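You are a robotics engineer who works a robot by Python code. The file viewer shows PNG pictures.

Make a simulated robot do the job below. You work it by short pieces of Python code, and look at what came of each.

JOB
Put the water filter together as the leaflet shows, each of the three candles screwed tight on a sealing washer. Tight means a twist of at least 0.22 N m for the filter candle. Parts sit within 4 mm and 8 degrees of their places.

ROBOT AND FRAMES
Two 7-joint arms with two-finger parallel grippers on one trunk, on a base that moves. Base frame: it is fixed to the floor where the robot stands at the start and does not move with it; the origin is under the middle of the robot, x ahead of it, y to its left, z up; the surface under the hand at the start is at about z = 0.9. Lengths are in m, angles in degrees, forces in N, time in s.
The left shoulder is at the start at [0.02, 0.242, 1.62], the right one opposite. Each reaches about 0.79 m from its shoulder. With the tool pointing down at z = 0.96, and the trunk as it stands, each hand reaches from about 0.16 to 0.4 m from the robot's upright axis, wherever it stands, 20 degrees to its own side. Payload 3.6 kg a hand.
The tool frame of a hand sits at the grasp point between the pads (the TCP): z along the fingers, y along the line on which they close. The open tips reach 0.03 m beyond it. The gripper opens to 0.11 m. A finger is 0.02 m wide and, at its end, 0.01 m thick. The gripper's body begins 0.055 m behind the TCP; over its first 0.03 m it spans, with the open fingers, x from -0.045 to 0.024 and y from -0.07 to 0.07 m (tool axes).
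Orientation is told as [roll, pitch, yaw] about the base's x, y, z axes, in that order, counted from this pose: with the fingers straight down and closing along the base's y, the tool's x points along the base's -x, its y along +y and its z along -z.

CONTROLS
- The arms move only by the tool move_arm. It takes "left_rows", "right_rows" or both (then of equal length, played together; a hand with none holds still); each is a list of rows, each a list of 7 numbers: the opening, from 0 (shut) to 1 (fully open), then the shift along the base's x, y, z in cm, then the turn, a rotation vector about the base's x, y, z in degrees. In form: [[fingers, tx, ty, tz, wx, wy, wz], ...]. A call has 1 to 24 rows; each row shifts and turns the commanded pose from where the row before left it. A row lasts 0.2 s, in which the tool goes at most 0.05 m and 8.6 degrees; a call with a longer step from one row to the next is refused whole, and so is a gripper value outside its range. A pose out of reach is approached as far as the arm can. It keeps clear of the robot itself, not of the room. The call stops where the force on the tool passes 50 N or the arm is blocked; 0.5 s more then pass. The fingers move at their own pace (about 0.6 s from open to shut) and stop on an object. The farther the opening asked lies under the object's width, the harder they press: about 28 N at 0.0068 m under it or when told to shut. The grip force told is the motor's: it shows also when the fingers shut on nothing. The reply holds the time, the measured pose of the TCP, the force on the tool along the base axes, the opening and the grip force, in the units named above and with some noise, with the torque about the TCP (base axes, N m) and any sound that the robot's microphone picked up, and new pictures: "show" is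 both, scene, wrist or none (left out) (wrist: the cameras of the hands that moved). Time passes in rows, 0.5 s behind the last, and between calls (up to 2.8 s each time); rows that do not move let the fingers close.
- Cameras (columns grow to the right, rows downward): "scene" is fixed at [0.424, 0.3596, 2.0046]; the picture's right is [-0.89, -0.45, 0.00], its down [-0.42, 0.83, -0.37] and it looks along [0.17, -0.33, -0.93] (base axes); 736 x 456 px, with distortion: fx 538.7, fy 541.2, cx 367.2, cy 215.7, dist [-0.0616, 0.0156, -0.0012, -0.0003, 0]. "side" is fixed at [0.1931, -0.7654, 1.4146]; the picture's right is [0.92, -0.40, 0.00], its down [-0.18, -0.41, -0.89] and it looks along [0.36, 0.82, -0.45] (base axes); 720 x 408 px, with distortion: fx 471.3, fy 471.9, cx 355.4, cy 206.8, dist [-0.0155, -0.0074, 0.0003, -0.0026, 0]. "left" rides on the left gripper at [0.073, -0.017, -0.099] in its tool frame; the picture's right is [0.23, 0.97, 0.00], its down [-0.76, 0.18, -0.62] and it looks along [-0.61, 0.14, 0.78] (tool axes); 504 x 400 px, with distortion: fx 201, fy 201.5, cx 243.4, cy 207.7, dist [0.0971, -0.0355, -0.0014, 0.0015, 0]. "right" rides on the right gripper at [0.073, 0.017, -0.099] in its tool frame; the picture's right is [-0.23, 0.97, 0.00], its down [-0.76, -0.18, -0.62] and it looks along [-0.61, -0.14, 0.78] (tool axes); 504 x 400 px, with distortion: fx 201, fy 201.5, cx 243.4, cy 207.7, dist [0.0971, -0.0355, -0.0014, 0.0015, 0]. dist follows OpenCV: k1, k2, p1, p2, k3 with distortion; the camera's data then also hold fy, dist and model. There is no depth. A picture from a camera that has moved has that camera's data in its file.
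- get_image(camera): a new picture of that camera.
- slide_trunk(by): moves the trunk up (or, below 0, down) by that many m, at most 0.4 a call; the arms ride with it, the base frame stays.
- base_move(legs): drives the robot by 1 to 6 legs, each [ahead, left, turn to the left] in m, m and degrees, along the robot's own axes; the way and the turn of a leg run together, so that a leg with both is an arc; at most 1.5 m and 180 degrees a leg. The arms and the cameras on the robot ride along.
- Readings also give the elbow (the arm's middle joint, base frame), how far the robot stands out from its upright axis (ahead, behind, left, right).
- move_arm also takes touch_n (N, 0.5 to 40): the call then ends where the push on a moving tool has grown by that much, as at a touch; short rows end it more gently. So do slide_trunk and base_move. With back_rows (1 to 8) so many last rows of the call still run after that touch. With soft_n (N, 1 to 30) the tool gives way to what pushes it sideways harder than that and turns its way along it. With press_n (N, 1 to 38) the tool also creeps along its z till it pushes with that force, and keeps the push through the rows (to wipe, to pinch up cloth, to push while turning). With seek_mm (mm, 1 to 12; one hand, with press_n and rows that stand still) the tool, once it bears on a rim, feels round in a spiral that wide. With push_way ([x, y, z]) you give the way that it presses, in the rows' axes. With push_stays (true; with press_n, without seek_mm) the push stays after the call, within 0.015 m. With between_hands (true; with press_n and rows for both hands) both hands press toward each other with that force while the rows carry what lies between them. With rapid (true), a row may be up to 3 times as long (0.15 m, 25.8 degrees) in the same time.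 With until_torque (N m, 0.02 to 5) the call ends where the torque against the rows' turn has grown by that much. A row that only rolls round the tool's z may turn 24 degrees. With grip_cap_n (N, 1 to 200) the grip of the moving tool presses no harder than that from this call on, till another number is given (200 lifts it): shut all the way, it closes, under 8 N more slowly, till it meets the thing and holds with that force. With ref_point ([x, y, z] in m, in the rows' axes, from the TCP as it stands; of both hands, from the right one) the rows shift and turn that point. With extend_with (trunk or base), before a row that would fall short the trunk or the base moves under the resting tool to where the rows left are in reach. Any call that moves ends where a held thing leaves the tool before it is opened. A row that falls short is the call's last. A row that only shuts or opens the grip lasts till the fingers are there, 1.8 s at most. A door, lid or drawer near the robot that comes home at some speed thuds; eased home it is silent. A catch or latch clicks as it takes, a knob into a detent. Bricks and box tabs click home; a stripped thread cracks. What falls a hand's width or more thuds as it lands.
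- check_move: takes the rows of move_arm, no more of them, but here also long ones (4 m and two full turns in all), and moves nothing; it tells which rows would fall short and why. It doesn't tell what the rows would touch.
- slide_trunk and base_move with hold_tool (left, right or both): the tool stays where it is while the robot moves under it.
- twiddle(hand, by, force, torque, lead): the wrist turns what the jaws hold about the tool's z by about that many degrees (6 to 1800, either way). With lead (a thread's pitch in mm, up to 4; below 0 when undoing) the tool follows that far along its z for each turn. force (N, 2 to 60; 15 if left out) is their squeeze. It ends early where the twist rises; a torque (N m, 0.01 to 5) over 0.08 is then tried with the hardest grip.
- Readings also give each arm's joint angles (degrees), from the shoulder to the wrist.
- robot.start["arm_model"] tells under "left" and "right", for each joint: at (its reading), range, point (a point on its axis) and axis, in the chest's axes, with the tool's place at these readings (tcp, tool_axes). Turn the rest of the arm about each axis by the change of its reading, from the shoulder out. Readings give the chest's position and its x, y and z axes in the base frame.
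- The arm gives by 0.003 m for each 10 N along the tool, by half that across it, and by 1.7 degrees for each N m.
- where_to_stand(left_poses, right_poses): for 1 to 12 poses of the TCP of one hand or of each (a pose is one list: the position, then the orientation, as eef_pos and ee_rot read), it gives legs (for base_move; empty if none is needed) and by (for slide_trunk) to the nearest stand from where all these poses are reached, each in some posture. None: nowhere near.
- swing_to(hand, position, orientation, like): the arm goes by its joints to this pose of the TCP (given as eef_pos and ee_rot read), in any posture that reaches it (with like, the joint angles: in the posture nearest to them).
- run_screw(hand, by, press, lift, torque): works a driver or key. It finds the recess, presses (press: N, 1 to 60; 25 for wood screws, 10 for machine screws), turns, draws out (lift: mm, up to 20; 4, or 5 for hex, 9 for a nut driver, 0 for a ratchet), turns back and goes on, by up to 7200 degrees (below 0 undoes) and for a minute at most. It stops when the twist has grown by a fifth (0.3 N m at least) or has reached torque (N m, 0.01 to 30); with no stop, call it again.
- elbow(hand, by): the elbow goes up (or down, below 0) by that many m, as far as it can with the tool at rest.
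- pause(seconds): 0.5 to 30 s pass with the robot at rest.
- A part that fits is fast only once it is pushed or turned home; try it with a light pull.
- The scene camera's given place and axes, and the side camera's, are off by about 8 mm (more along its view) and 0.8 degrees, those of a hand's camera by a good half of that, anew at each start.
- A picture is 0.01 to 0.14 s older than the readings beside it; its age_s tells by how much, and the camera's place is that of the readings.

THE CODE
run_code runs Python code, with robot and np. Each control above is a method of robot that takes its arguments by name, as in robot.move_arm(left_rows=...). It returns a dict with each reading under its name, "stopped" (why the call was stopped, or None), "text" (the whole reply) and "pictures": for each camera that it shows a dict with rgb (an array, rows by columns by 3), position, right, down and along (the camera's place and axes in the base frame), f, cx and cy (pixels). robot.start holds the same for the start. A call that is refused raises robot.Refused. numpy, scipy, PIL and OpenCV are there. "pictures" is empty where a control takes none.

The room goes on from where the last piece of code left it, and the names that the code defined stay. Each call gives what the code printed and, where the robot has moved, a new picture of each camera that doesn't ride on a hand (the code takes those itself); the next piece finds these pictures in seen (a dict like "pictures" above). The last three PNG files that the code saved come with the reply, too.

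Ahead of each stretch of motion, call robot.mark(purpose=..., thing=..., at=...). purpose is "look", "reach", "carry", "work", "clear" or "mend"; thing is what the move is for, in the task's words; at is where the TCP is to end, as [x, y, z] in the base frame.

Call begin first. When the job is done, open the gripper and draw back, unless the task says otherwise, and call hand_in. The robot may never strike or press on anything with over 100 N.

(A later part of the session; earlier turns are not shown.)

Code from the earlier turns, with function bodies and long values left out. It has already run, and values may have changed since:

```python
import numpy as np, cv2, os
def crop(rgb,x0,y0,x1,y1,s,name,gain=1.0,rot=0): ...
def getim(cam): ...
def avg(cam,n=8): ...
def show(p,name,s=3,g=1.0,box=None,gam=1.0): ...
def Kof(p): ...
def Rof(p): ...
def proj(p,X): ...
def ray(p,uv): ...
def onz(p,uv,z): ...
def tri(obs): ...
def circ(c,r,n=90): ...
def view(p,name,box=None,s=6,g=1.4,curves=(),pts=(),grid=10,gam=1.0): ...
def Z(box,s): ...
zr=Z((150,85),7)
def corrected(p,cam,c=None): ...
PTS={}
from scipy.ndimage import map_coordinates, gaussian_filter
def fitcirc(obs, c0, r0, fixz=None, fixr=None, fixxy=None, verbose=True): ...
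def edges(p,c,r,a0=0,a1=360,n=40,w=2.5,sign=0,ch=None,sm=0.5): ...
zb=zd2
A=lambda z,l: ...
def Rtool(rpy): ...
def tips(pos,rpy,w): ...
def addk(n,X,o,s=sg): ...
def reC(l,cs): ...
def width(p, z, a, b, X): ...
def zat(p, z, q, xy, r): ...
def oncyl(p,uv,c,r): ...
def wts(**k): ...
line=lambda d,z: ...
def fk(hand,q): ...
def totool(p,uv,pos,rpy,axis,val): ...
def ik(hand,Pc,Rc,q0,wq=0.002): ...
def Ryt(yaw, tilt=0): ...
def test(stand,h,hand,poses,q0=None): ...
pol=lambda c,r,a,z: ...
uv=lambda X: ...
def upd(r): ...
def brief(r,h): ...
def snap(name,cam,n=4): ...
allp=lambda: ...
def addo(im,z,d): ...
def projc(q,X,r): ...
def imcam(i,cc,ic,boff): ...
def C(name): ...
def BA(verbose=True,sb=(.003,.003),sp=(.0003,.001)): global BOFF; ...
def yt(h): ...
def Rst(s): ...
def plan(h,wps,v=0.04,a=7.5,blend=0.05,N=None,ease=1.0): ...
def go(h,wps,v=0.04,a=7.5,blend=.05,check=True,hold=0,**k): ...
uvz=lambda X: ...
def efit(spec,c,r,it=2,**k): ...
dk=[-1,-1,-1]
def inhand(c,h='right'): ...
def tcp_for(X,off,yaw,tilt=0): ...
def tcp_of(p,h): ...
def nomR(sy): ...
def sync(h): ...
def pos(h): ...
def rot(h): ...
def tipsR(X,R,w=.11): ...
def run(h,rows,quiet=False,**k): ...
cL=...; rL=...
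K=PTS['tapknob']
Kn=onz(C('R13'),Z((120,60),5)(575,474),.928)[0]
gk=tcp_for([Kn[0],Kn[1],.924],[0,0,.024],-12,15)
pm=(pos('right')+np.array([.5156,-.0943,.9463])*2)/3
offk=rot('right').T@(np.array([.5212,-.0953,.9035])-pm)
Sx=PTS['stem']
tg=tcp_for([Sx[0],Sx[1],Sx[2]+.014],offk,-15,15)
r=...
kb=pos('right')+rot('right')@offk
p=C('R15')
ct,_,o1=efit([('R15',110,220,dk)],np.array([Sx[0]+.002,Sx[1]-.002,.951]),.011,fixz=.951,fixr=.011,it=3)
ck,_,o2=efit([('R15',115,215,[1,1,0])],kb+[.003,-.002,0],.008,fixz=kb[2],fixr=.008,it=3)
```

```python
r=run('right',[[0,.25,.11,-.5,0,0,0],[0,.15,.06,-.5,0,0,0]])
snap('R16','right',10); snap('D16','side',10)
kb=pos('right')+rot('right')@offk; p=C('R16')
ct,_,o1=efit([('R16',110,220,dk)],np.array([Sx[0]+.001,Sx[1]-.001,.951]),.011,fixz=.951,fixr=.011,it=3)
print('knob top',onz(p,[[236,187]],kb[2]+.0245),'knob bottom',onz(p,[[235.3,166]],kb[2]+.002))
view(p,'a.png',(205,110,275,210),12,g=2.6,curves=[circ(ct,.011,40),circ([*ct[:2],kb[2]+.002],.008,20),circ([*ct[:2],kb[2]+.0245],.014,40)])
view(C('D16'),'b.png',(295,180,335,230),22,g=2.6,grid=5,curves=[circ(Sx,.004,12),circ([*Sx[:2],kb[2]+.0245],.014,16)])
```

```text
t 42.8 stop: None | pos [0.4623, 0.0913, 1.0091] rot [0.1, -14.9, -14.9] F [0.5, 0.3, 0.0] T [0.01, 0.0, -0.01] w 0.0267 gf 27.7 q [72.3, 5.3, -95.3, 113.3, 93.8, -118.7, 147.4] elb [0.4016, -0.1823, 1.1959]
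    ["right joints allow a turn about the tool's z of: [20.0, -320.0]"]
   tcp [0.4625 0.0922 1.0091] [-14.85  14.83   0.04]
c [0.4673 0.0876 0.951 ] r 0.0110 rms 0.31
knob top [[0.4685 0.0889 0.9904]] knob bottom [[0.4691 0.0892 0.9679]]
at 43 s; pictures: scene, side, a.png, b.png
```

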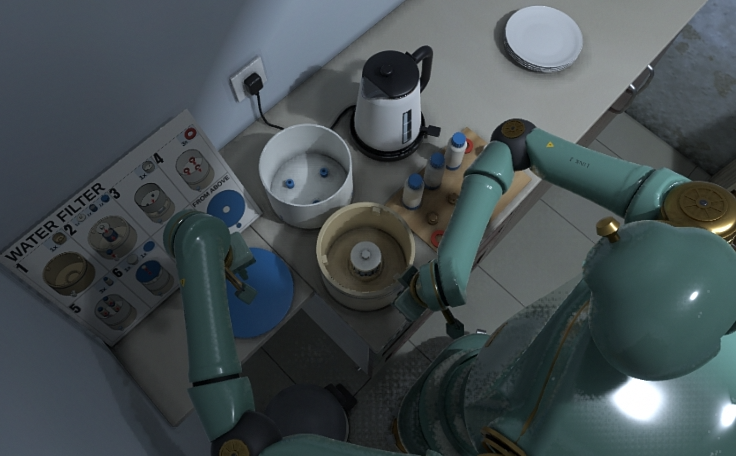

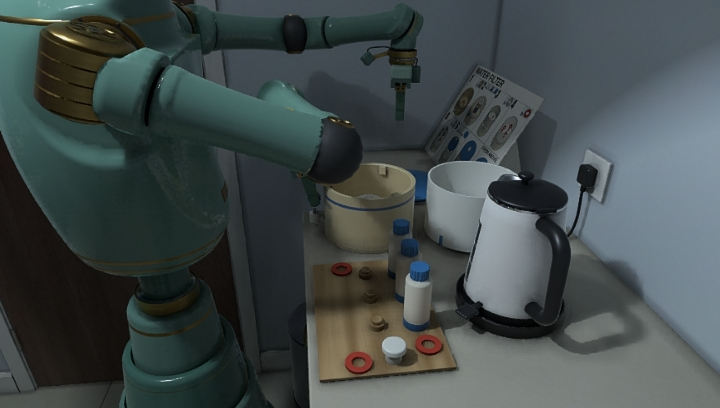

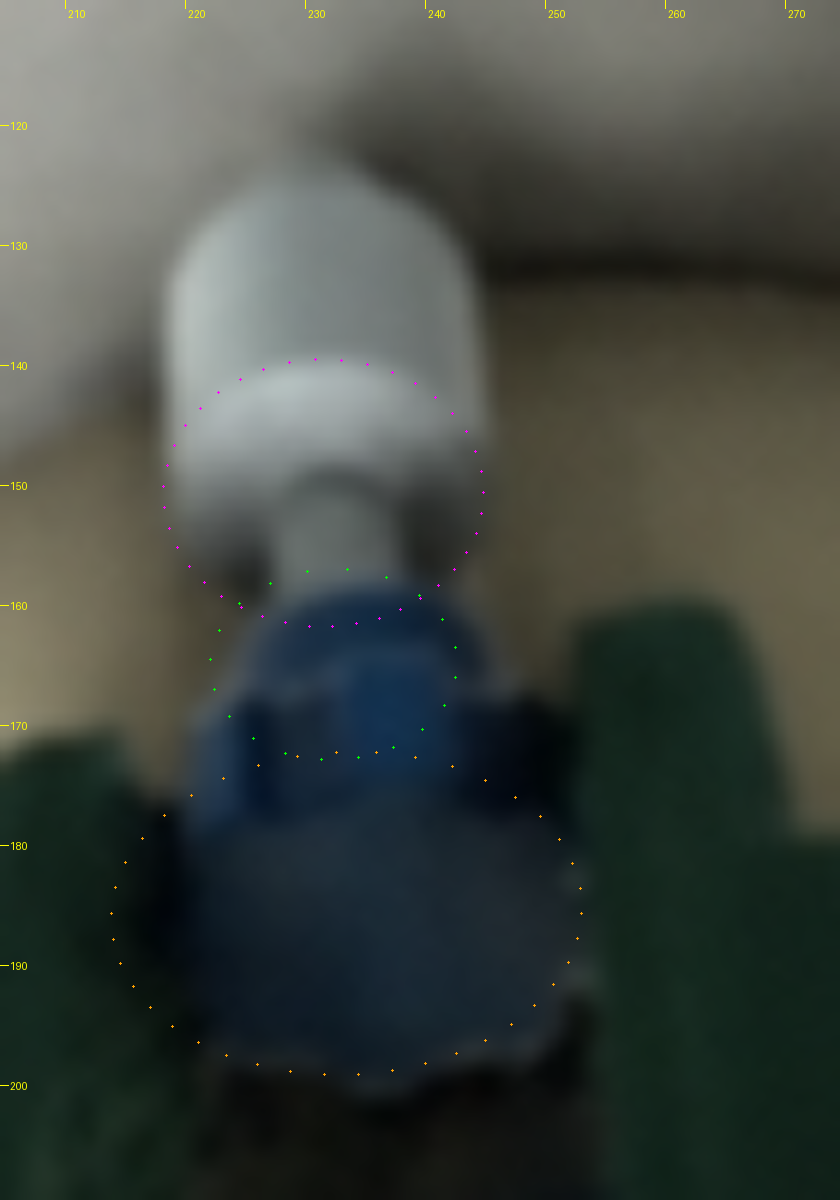

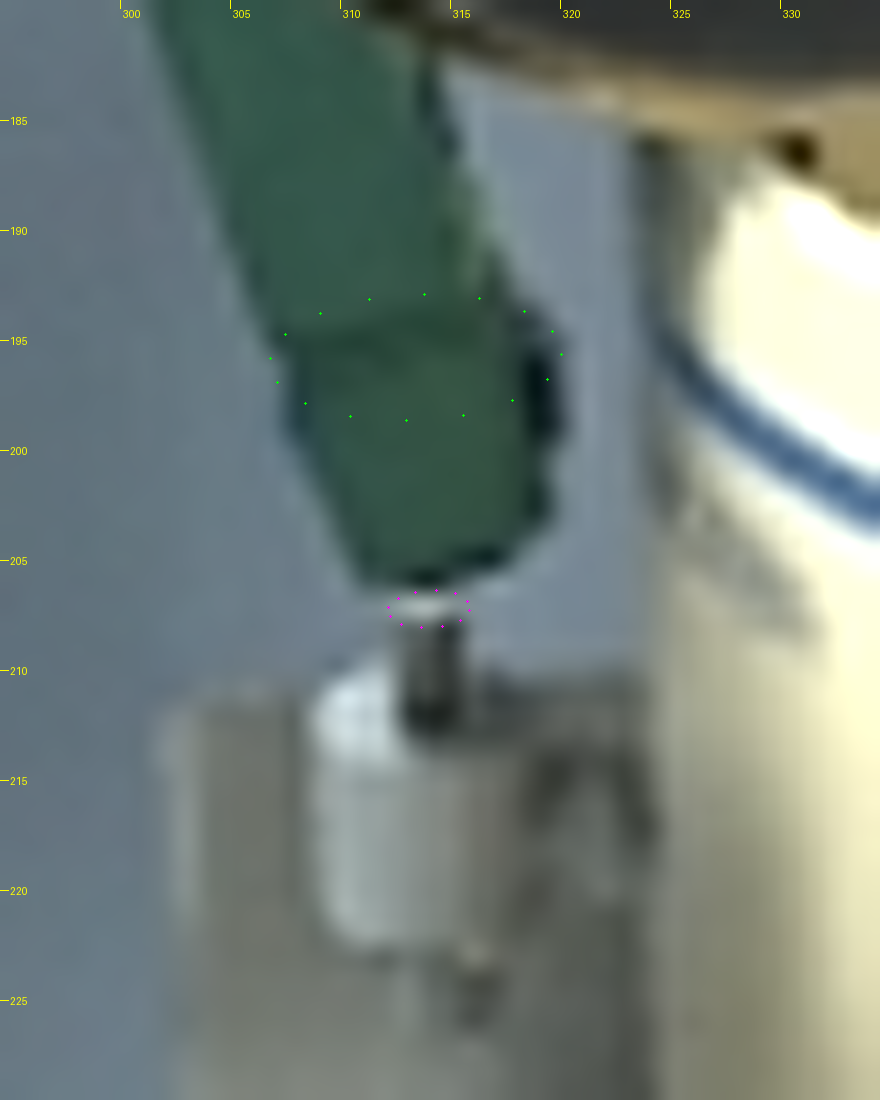

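```python
r=run('right',[[0,-.13,-.15,-.2,0,0,0]]+[[0,0,0,-.25,0,0,0]]*7,touch_n=6)
def look_tap(n):
    snap('R'+n,'right',8); snap('D'+n,'side',8)
    kb=pos('right')+rot('right')@offk; p=C('R'+n)
    ct,_,o1=efit([('R'+n,110,220,dk)],np.array([Sx[0]+.001,Sx[1]-.001,.951]),.011,fixz=.951,fixr=.011,it=3)
    print('knob top',onz(p,[[236,187]],kb[2]+.0245),'knob bottom',onz(p,[[235.3,166]],kb[2]+.002))
    view(p,'a.png',(205,110,275,210),10,g=2.6,curves=[circ(ct,.011,40),circ([*ct[:2],kb[2]+.002],.008,20),circ([*ct[:2],kb[2]+.0245],.014,40)])
    view(C('D'+n),'b.png',(295,180,345,240),16,g=2.6,grid=5,curves=[circ(Sx,.004,12),circ([*Sx[:2],kb[2]+.0245],.014,16)])
look_tap('17')
```

```text
t 45.2 stop: stopped in row 8 (right hand): the force on the tool changed by as much as was asked; the commanded pose now lies on the row's line, as far along as the tool got | pos [0.4604, 0.0904, 0.9926] rot [0.1, -14.7, -14.8] F [-0.8, -0.5, 2.4] T [0.03, 0.09, 0.01] w 0.0267 gf 28.0 q [70.0, 5.7, -96.3, 112.1, 90.4, -117.1, 145.6] elb [0.3988, -0.1871, 1.1834]
    ["right joints allow a turn about the tool's z of: [20.0, -310.0]", 'heard: snap', "stopped in row 8 (right hand): the force on the tool changed by as much as was asked; the commanded pose now lies on the row's line, as far along as the tool got"]
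   tcp [0.4604 0.0906 0.9929] [-14.88  14.84  -0.03]
c [0.4648 0.0874 0.951 ] r 0.0110 rms 0.39
knob top [[0.4663 0.0873 0.9742]] knob bottom [[0.467  0.0875 0.9517]]
at 45 s; pictures: scene, side, a.png, b.png
```

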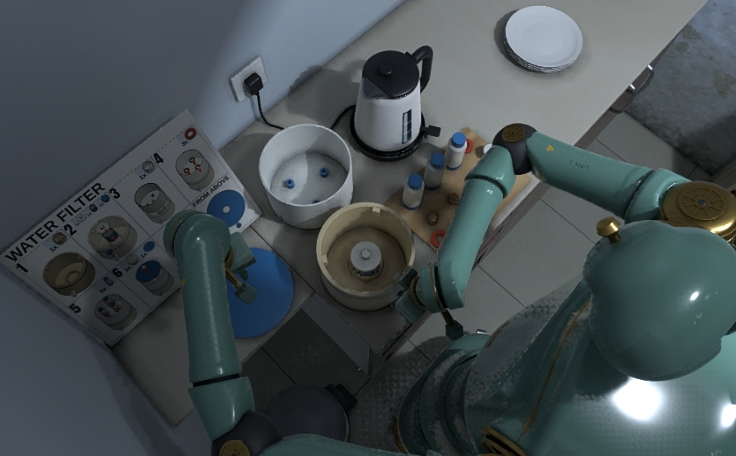

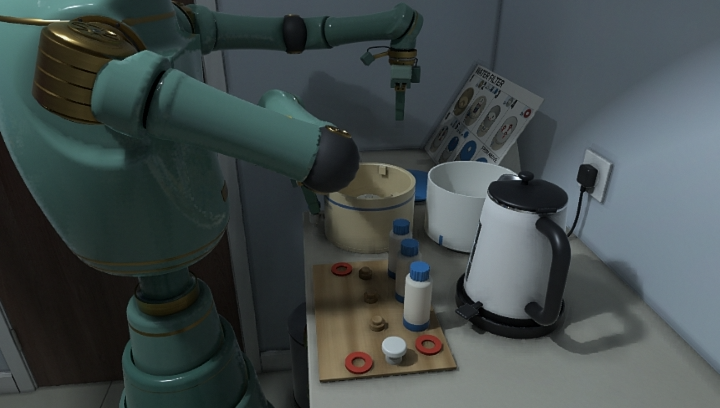

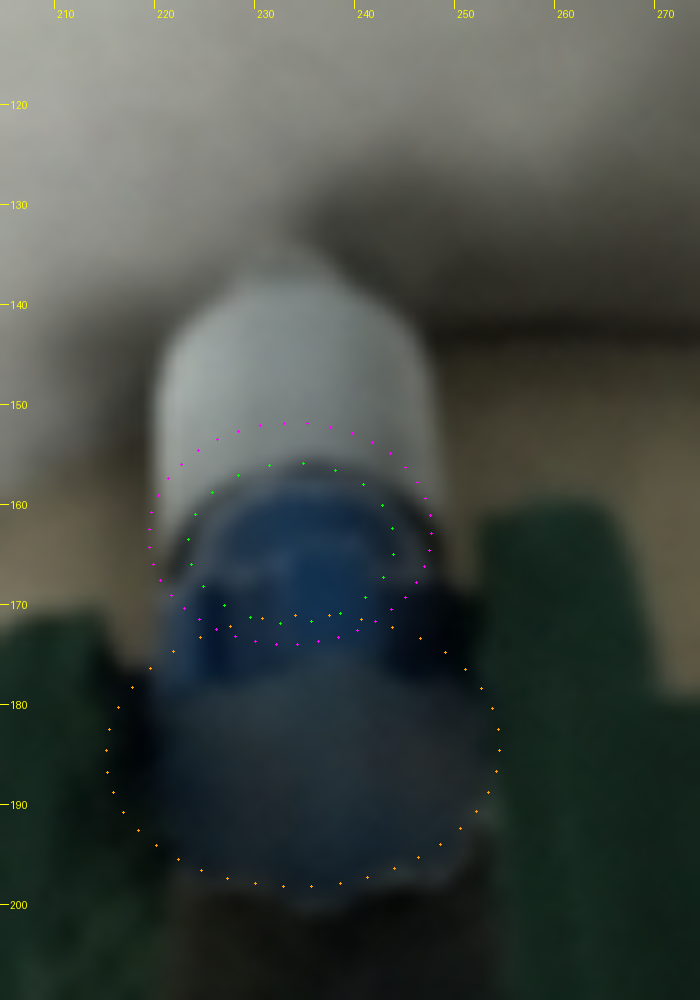

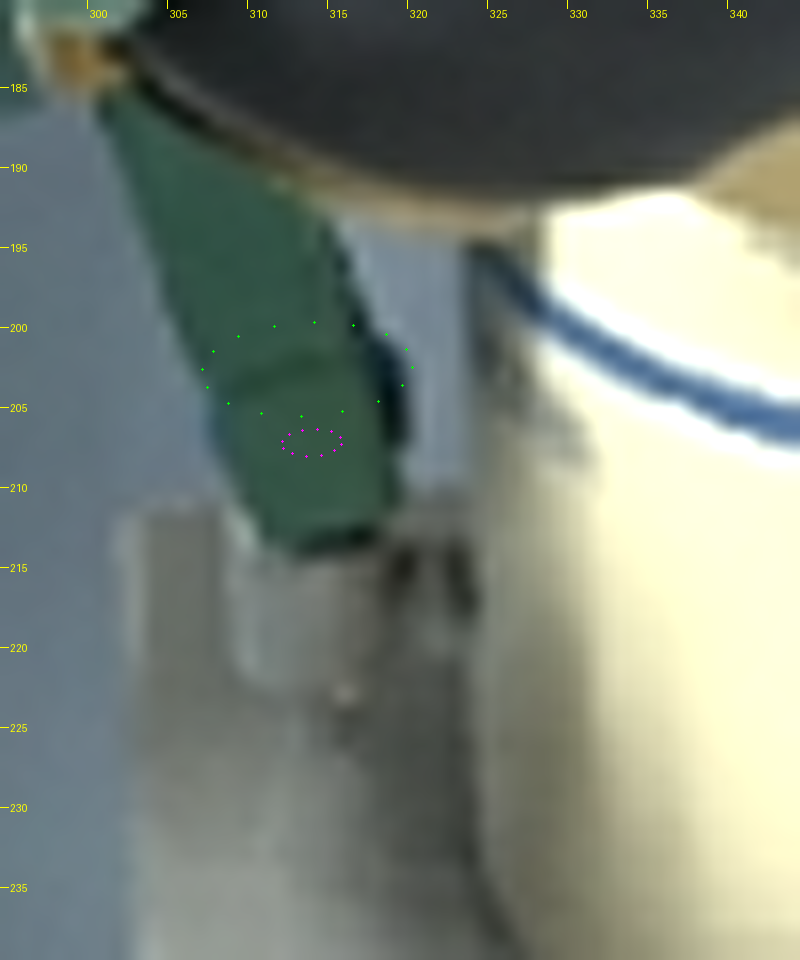

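```python
snap('S17','scene',8)
cU,rU,ob=efit([('S0',-130,100,dk),('S17',-130,100,dk),('S17',110,220,dk),('D0',20,260,dk),('L5',60,130,dk),('L4',70,140,dk)],np.array([.771,-.047,1.030]),.096,it=3)
zl5=Z((0,0),3)
view(C('L5'),'a.png',(0,90,170,250),7,curves=[circ(cU,rU,180),circ([*cU[:2],.908],rU,180),circ([*cU[:2],.900],.086,180)])
view(C('S17'),'b.png',(250,115,360,235),9,curves=[circ(cU,rU),circ(cU,rU-.005)],g=1.2)
print(oncyl(C('D0'),zb(988,597),cU,rU),oncyl(C('D0'),zb(984,667),cU,rU),oncyl(C('L5'),zl5(404,529),cU,rU),oncyl(C('L4'),Z((0,0),6)(850,1215),cU,rU),oncyl(C('R0'),zr(1139,1000),cU,rU))
for k in('lug0','lug1','lug2','stem'): d=PTS[k]-cL; print(k,np.hypot(*d[:2]),np.degrees(np.arctan2(d[1],d[0])))
print(cL)
```

```text
c [ 0.7722 -0.0453  1.0318] r 0.0960 rms 0.34
(array([ 0.6812, -0.0761,  0.9315]), np.float64(-161.28386934046011)) (array([ 0.6814, -0.0769,  0.9078]), np.float64(-160.82051415186024)) (array([0.7912, 0.0488, 0.9219]), np.float64(78.58969375105993)) (array([0.7903, 0.049 , 0.9204]), np.float64(79.08413251817245)) (array([ 0.6809, -0.0752,  0.9184]), np.float64(-161.9070661815103))
lug0 0.08322241869790502 162.99150810621057
lug1 0.08380101362894693 43.49701348690767
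lug2 0.08305162215161616 -76.90291961772203
stem 0.11847871471465313 163.06999347815042
[0.5785 0.055  1.0224]
at 45 s; pictures: a.png, b.png
```

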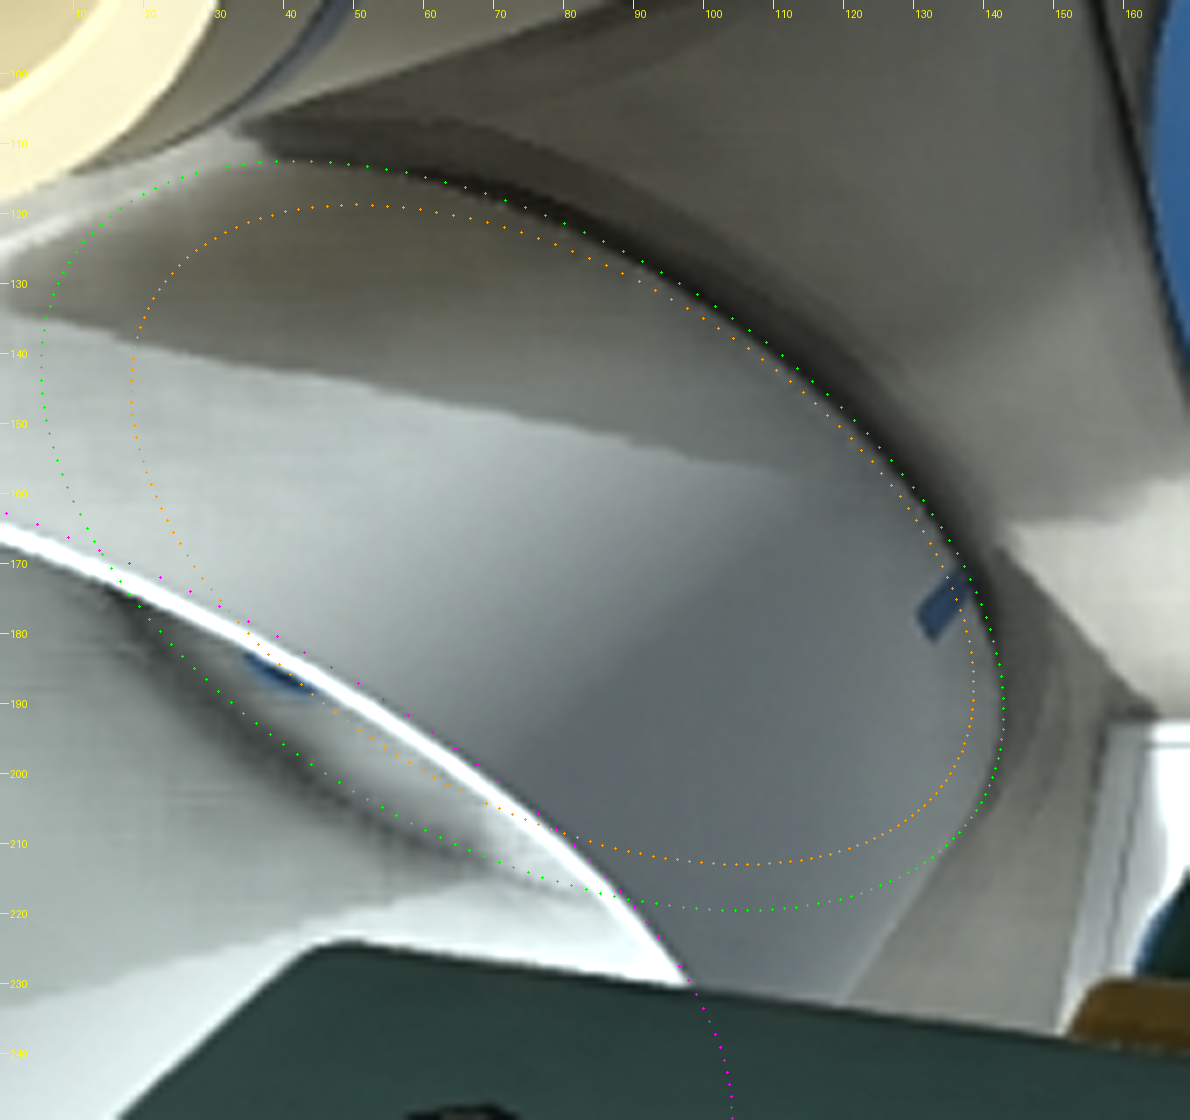

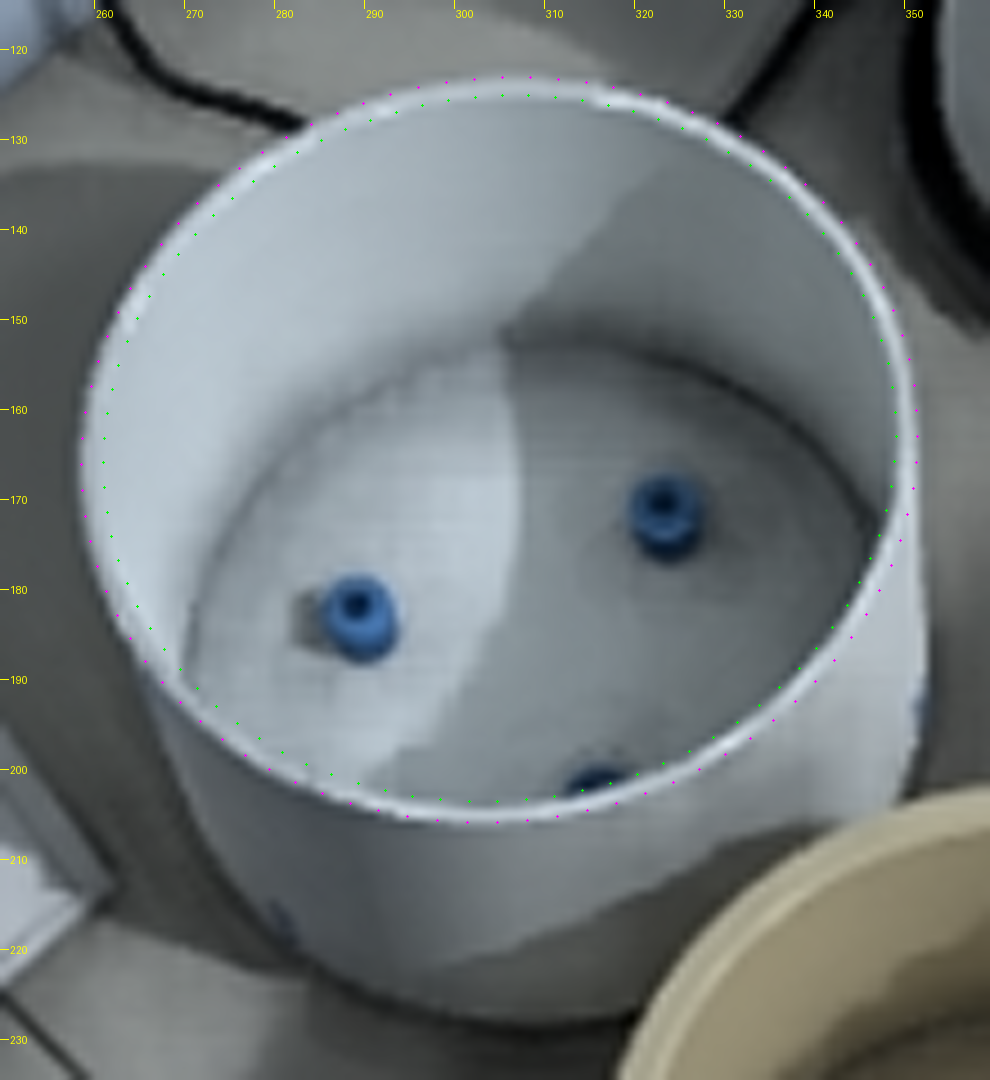

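```python
robot.mark(purpose='clear',thing='tap knob',at=[.455,.092,1.07])
r=run('right',[[.40,0,0,0,0,0,0]],quiet=True)
gU=np.array([cU[0]-.094-.0005,cU[1]-.0005,1.011])
robot.mark(purpose='reach',thing='upper tank',at=gU.tolist())
p0=pos('right')
r=go('right',[dict(p=[p0[0]-.003,p0[1],1.095],b=.04),dict(p=[gU[0],gU[1],1.10],yaw=90,tilt=0,g=.33,b=.02),dict(p=[gU[0],gU[1],1.075])],a=8,hold=1)
snap('R18','right'); snap('S18','scene'); snap('D18','side')
view(C('R18'),'a.png',(0,0,504,260),3,g=1.3,grid=20,curves=[circ(cU,rU,180),circ([*cU[:2],.909],rU,180),circ(cL,rL,180)])
view(C('S18'),'b.png',(250,115,430,315),5,g=1.4)
```

```text
t 49.8 stop: None | pos [0.6792, -0.045, 1.0749] rot [0.0, -0.2, 90.0] F [-0.3, 0.4, -0.1] T [0.0, -0.03, 0.0] w 0.0364 gf 0.0 q [72.2, -1.1, -53.4, 54.3, 98.2, -131.1, -14.2] elb [0.4159, -0.16, 1.2133]
    ["right joints allow a turn about the tool's z of: [190.0, -150.0]"]
   tcp [ 0.6779 -0.0443  1.0739] [90.    0.25  0.07]
   err mm [ 0.2  1.6 -1.1] rows 18
at 50 s; pictures: scene, side, a.png, b.png
```

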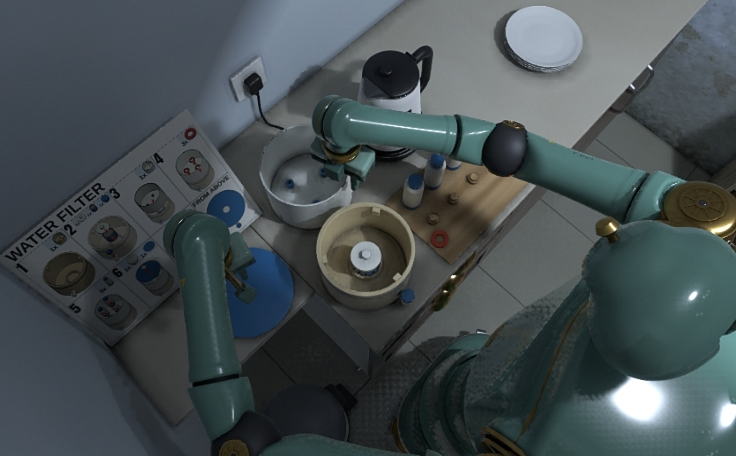

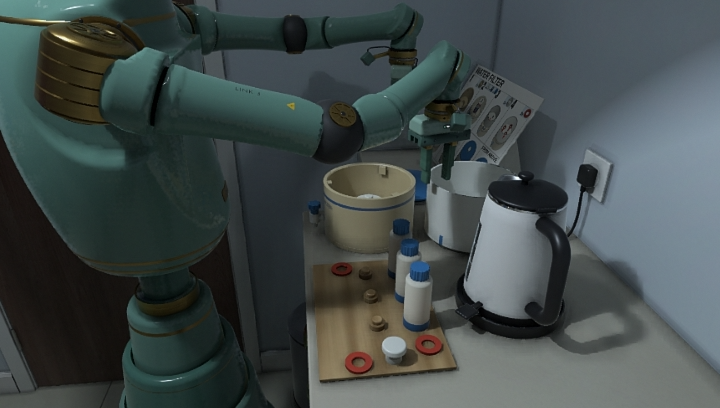

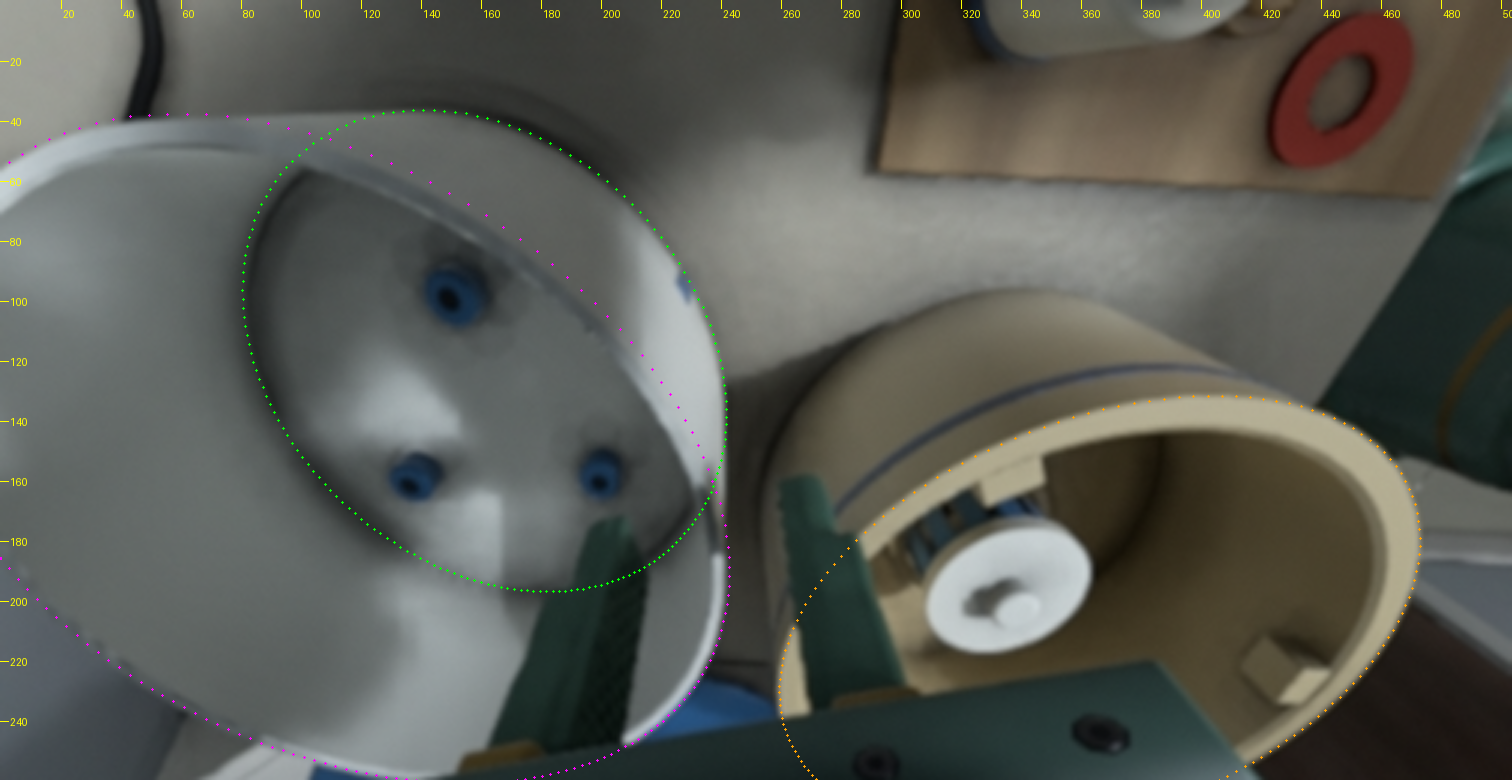

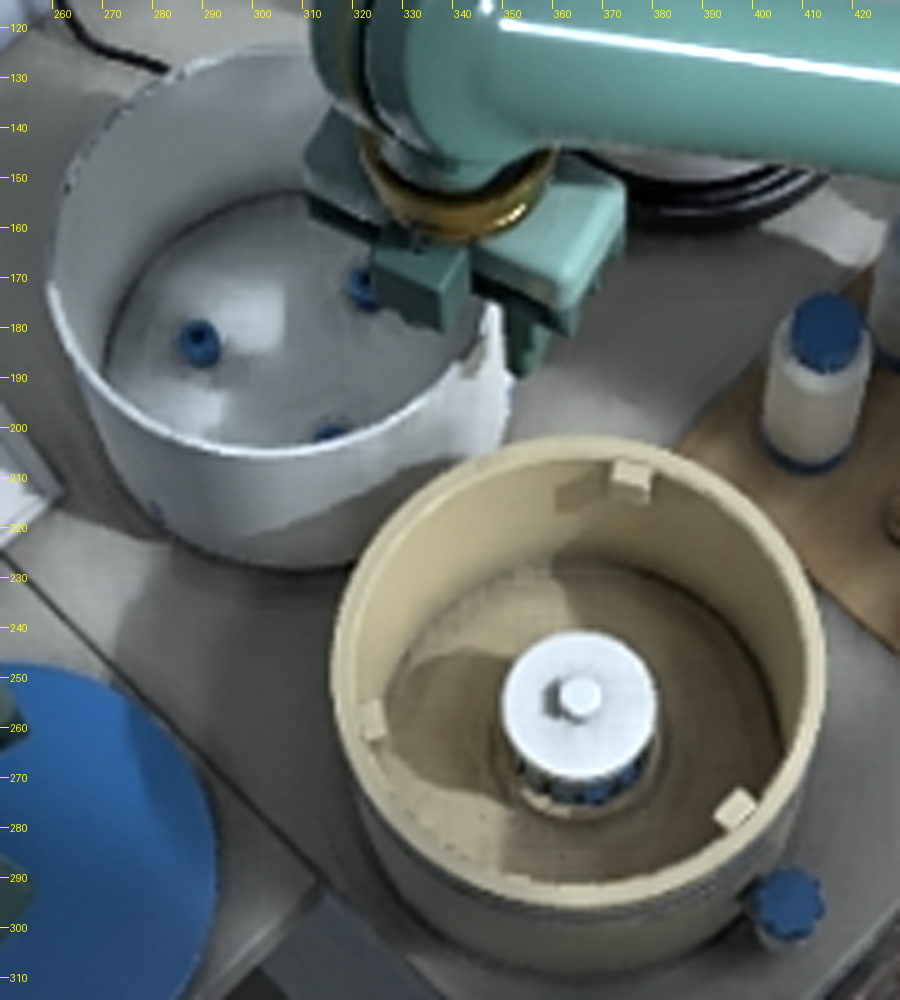

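```python
z3_=Z((0,0),3); z9=Z((250,115),9)
def blob(p,uv,rad=3,sc=lambda im:-im.sum(2)):
    im=p['rgbf']; u,v=uv; g=sc(gaussian_filter(im,(.6,.6,0)))
    us,vs=np.meshgrid(np.arange(u-rad,u+rad,.1),np.arange(v-rad,v+rad,.1)); val=map_coordinates(g,[vs,us],order=3); k=np.argmax(val); return np.array([us.ravel()[k],vs.ravel()[k]])
hs=[blob(C('R18'),z3_(*q),2) for q in[(449,299),(408,485),(599,482)]]; hS=[blob(C('S17'),z9(*q),1.5) for q in[(663,502),(357,604)]]
for a_,b_ in zip(hs,hS): X,e=tri([(C('R18'),a_),(C('S17'),b_)]); print(X,e)
X=onz(C('R18'),hs,.927); cc=X.mean(0); print(X,cc,[(np.hypot(*(x-cc)[:2]).round(4),np.degrees(np.arctan2(*(x-cc)[1::-1])).round(1)) for x in X])
c_,r_,ob=efit([('R18',90,175,dk),('R18',-100,-60,dk)],cU,.096,it=3,fixr=.096,fixz=1.031)
gU=np.array([c_[0]-.094,c_[1],1.011]); print(gU)
r=go('right',[dict(p=gU,g=.27)],v=.02)
if not r['stopped'] and abs(r['right_ft_force'][2])<3: r=run('right',[[0,0,0,0,0,0,0]])
snap('R19','right'); snap('S19','scene'); snap('D19','side')
view(C('R19'),'a.png',(0,0,504,260),3,g=1.3,grid=20,curves=[circ(cU,rU,180),circ([*cU[:2],.909],rU,180),circ(cL,rL,180)])
```

```text
[ 0.7637 -0.0915  0.9287] [array([ 0.8, -0.1]), array([-0.2, -0.2])]
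[ 0.8172 -0.0307  0.9294] [array([ 0.5, -0. ]), array([-0.2, -0.2])]
[[ 0.7653 -0.0914  0.927 ]
 [ 0.8195 -0.0299  0.927 ]
 [ 0.7393 -0.0133  0.927 ]] [ 0.7747 -0.0449  0.927 ] [(np.float64(0.0474), np.float64(-101.4)), (np.float64(0.0472), np.float64(18.5)), (np.float64(0.0474), np.float64(138.3))]
c [ 0.7732 -0.045   1.031 ] r 0.0960 rms 0.48
[ 0.6792 -0.045   1.011 ]
t 51.7 stop: None | pos [0.6777, -0.0483, 1.0129] rot [0.1, -0.2, 89.9] F [0.9, 0.0, -0.7] T [-0.01, 0.0, 0.02] w 0.0302 gf 0.0 q [67.2, -1.8, -54.7, 50.1, 87.9, -119.8, -23.7] elb [0.4079, -0.1515, 1.1881]
    ["right joints allow a turn about the tool's z of: [190.0, -140.0]"]
   tcp [ 0.6784 -0.046   1.0131] [89.99  0.24  0.07]
   err mm [-0.8 -1.   2.1] rows 5
t 52.3 stop: None | pos [0.6788, -0.0484, 1.0144] rot [0.0, -0.2, 89.9] F [0.9, -0.2, 0.8] T [0.02, -0.05, -0.02] w 0.0032 gf 28.2 q [67.2, -1.6, -54.7, 50.4, 88.0, -120.0, -23.5] elb [0.4068, -0.1528, 1.191]
    ["right joints allow a turn about the tool's z of: [190.0, -140.0]"]
   tcp [ 0.6782 -0.0465  1.0136] [89.96  0.25  0.  ]
at 52 s; pictures: scene, side, a.png
```

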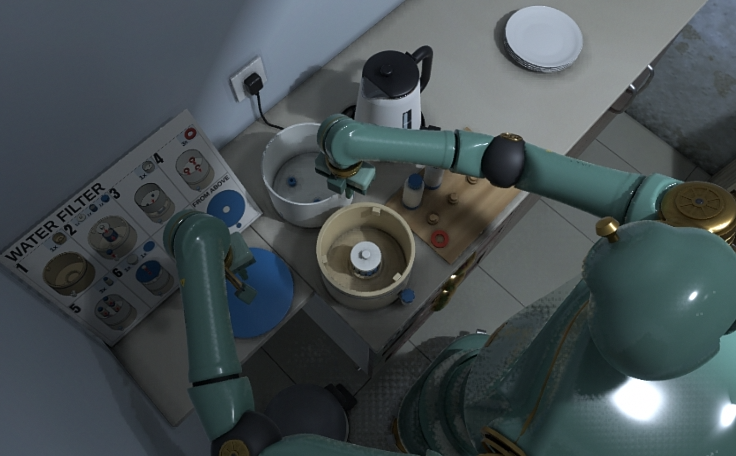

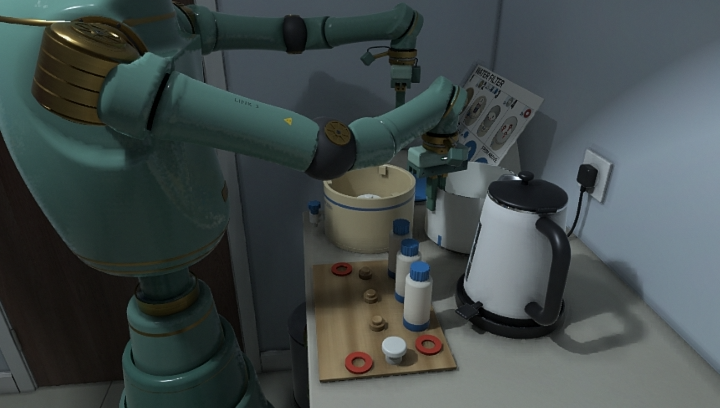

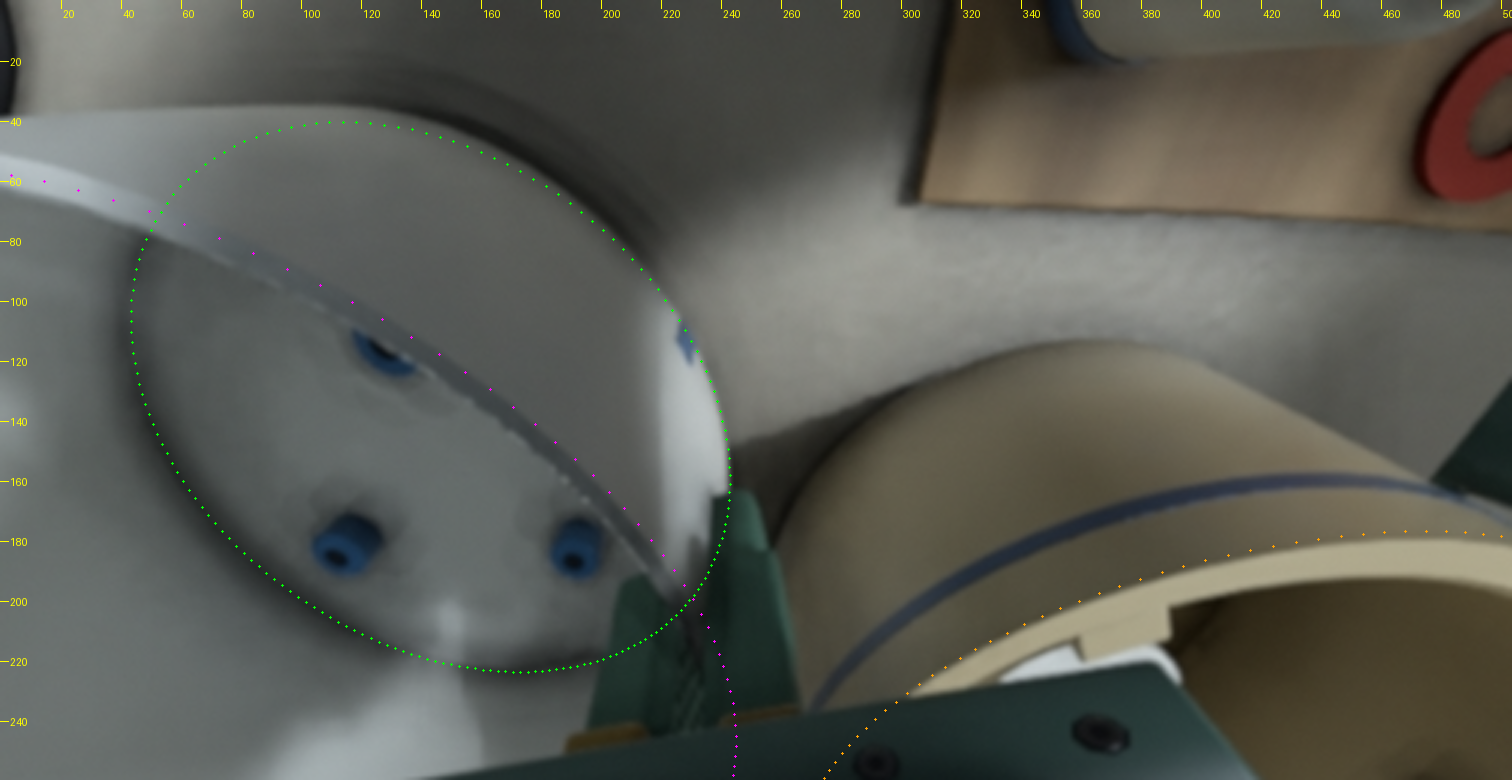

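```python
robot.mark(purpose='carry',thing='upper tank',at=[.502,.109,1.127])
p0=pos('right')
r=go('right',[dict(p=[p0[0]-.004,p0[1]+.002,1.165])],v=.028,hold=2)
snap('R20','right'); snap('S20','scene'); snap('D20','side'); snap('L20','left')
dz=pos('right')-p0; cg=np.array([.772,-.053,1.031])+dz
cv=[circ(cg,rU,120),circ(cg-[0,0,.122],rU,120),circ(cL,rL,120)]
view(C('R20'),'a.png',(0,0,504,260),3,g=1.3,grid=20,curves=cv)
view(C('D20'),'b.png',(310,80,540,260),6,g=1.4,curves=cv)
view(C('S20'),'c.png',(230,80,430,315),5,g=1.4,curves=cv)
```

```text
t 54.5 stop: None | pos [0.6746, -0.0436, 1.1648] rot [0.0, -0.2, 89.9] F [-0.2, 0.2, -3.0] T [-0.02, 0.31, 0.0] w 0.0032 gf 27.5 q [82.0, 0.1, -55.0, 56.5, 116.8, -144.2, -0.9] elb [0.428, -0.1682, 1.2635]
    ["right joints allow a turn about the tool's z of: [210.0, -180.0]"]
   tcp [ 0.6745 -0.0436  1.1637] [89.92  0.26  0.11]
   err mm [ 0.4  0.9 -1.3] rows 9
at 55 s; pictures: scene, side, a.png, b.png, c.png
```

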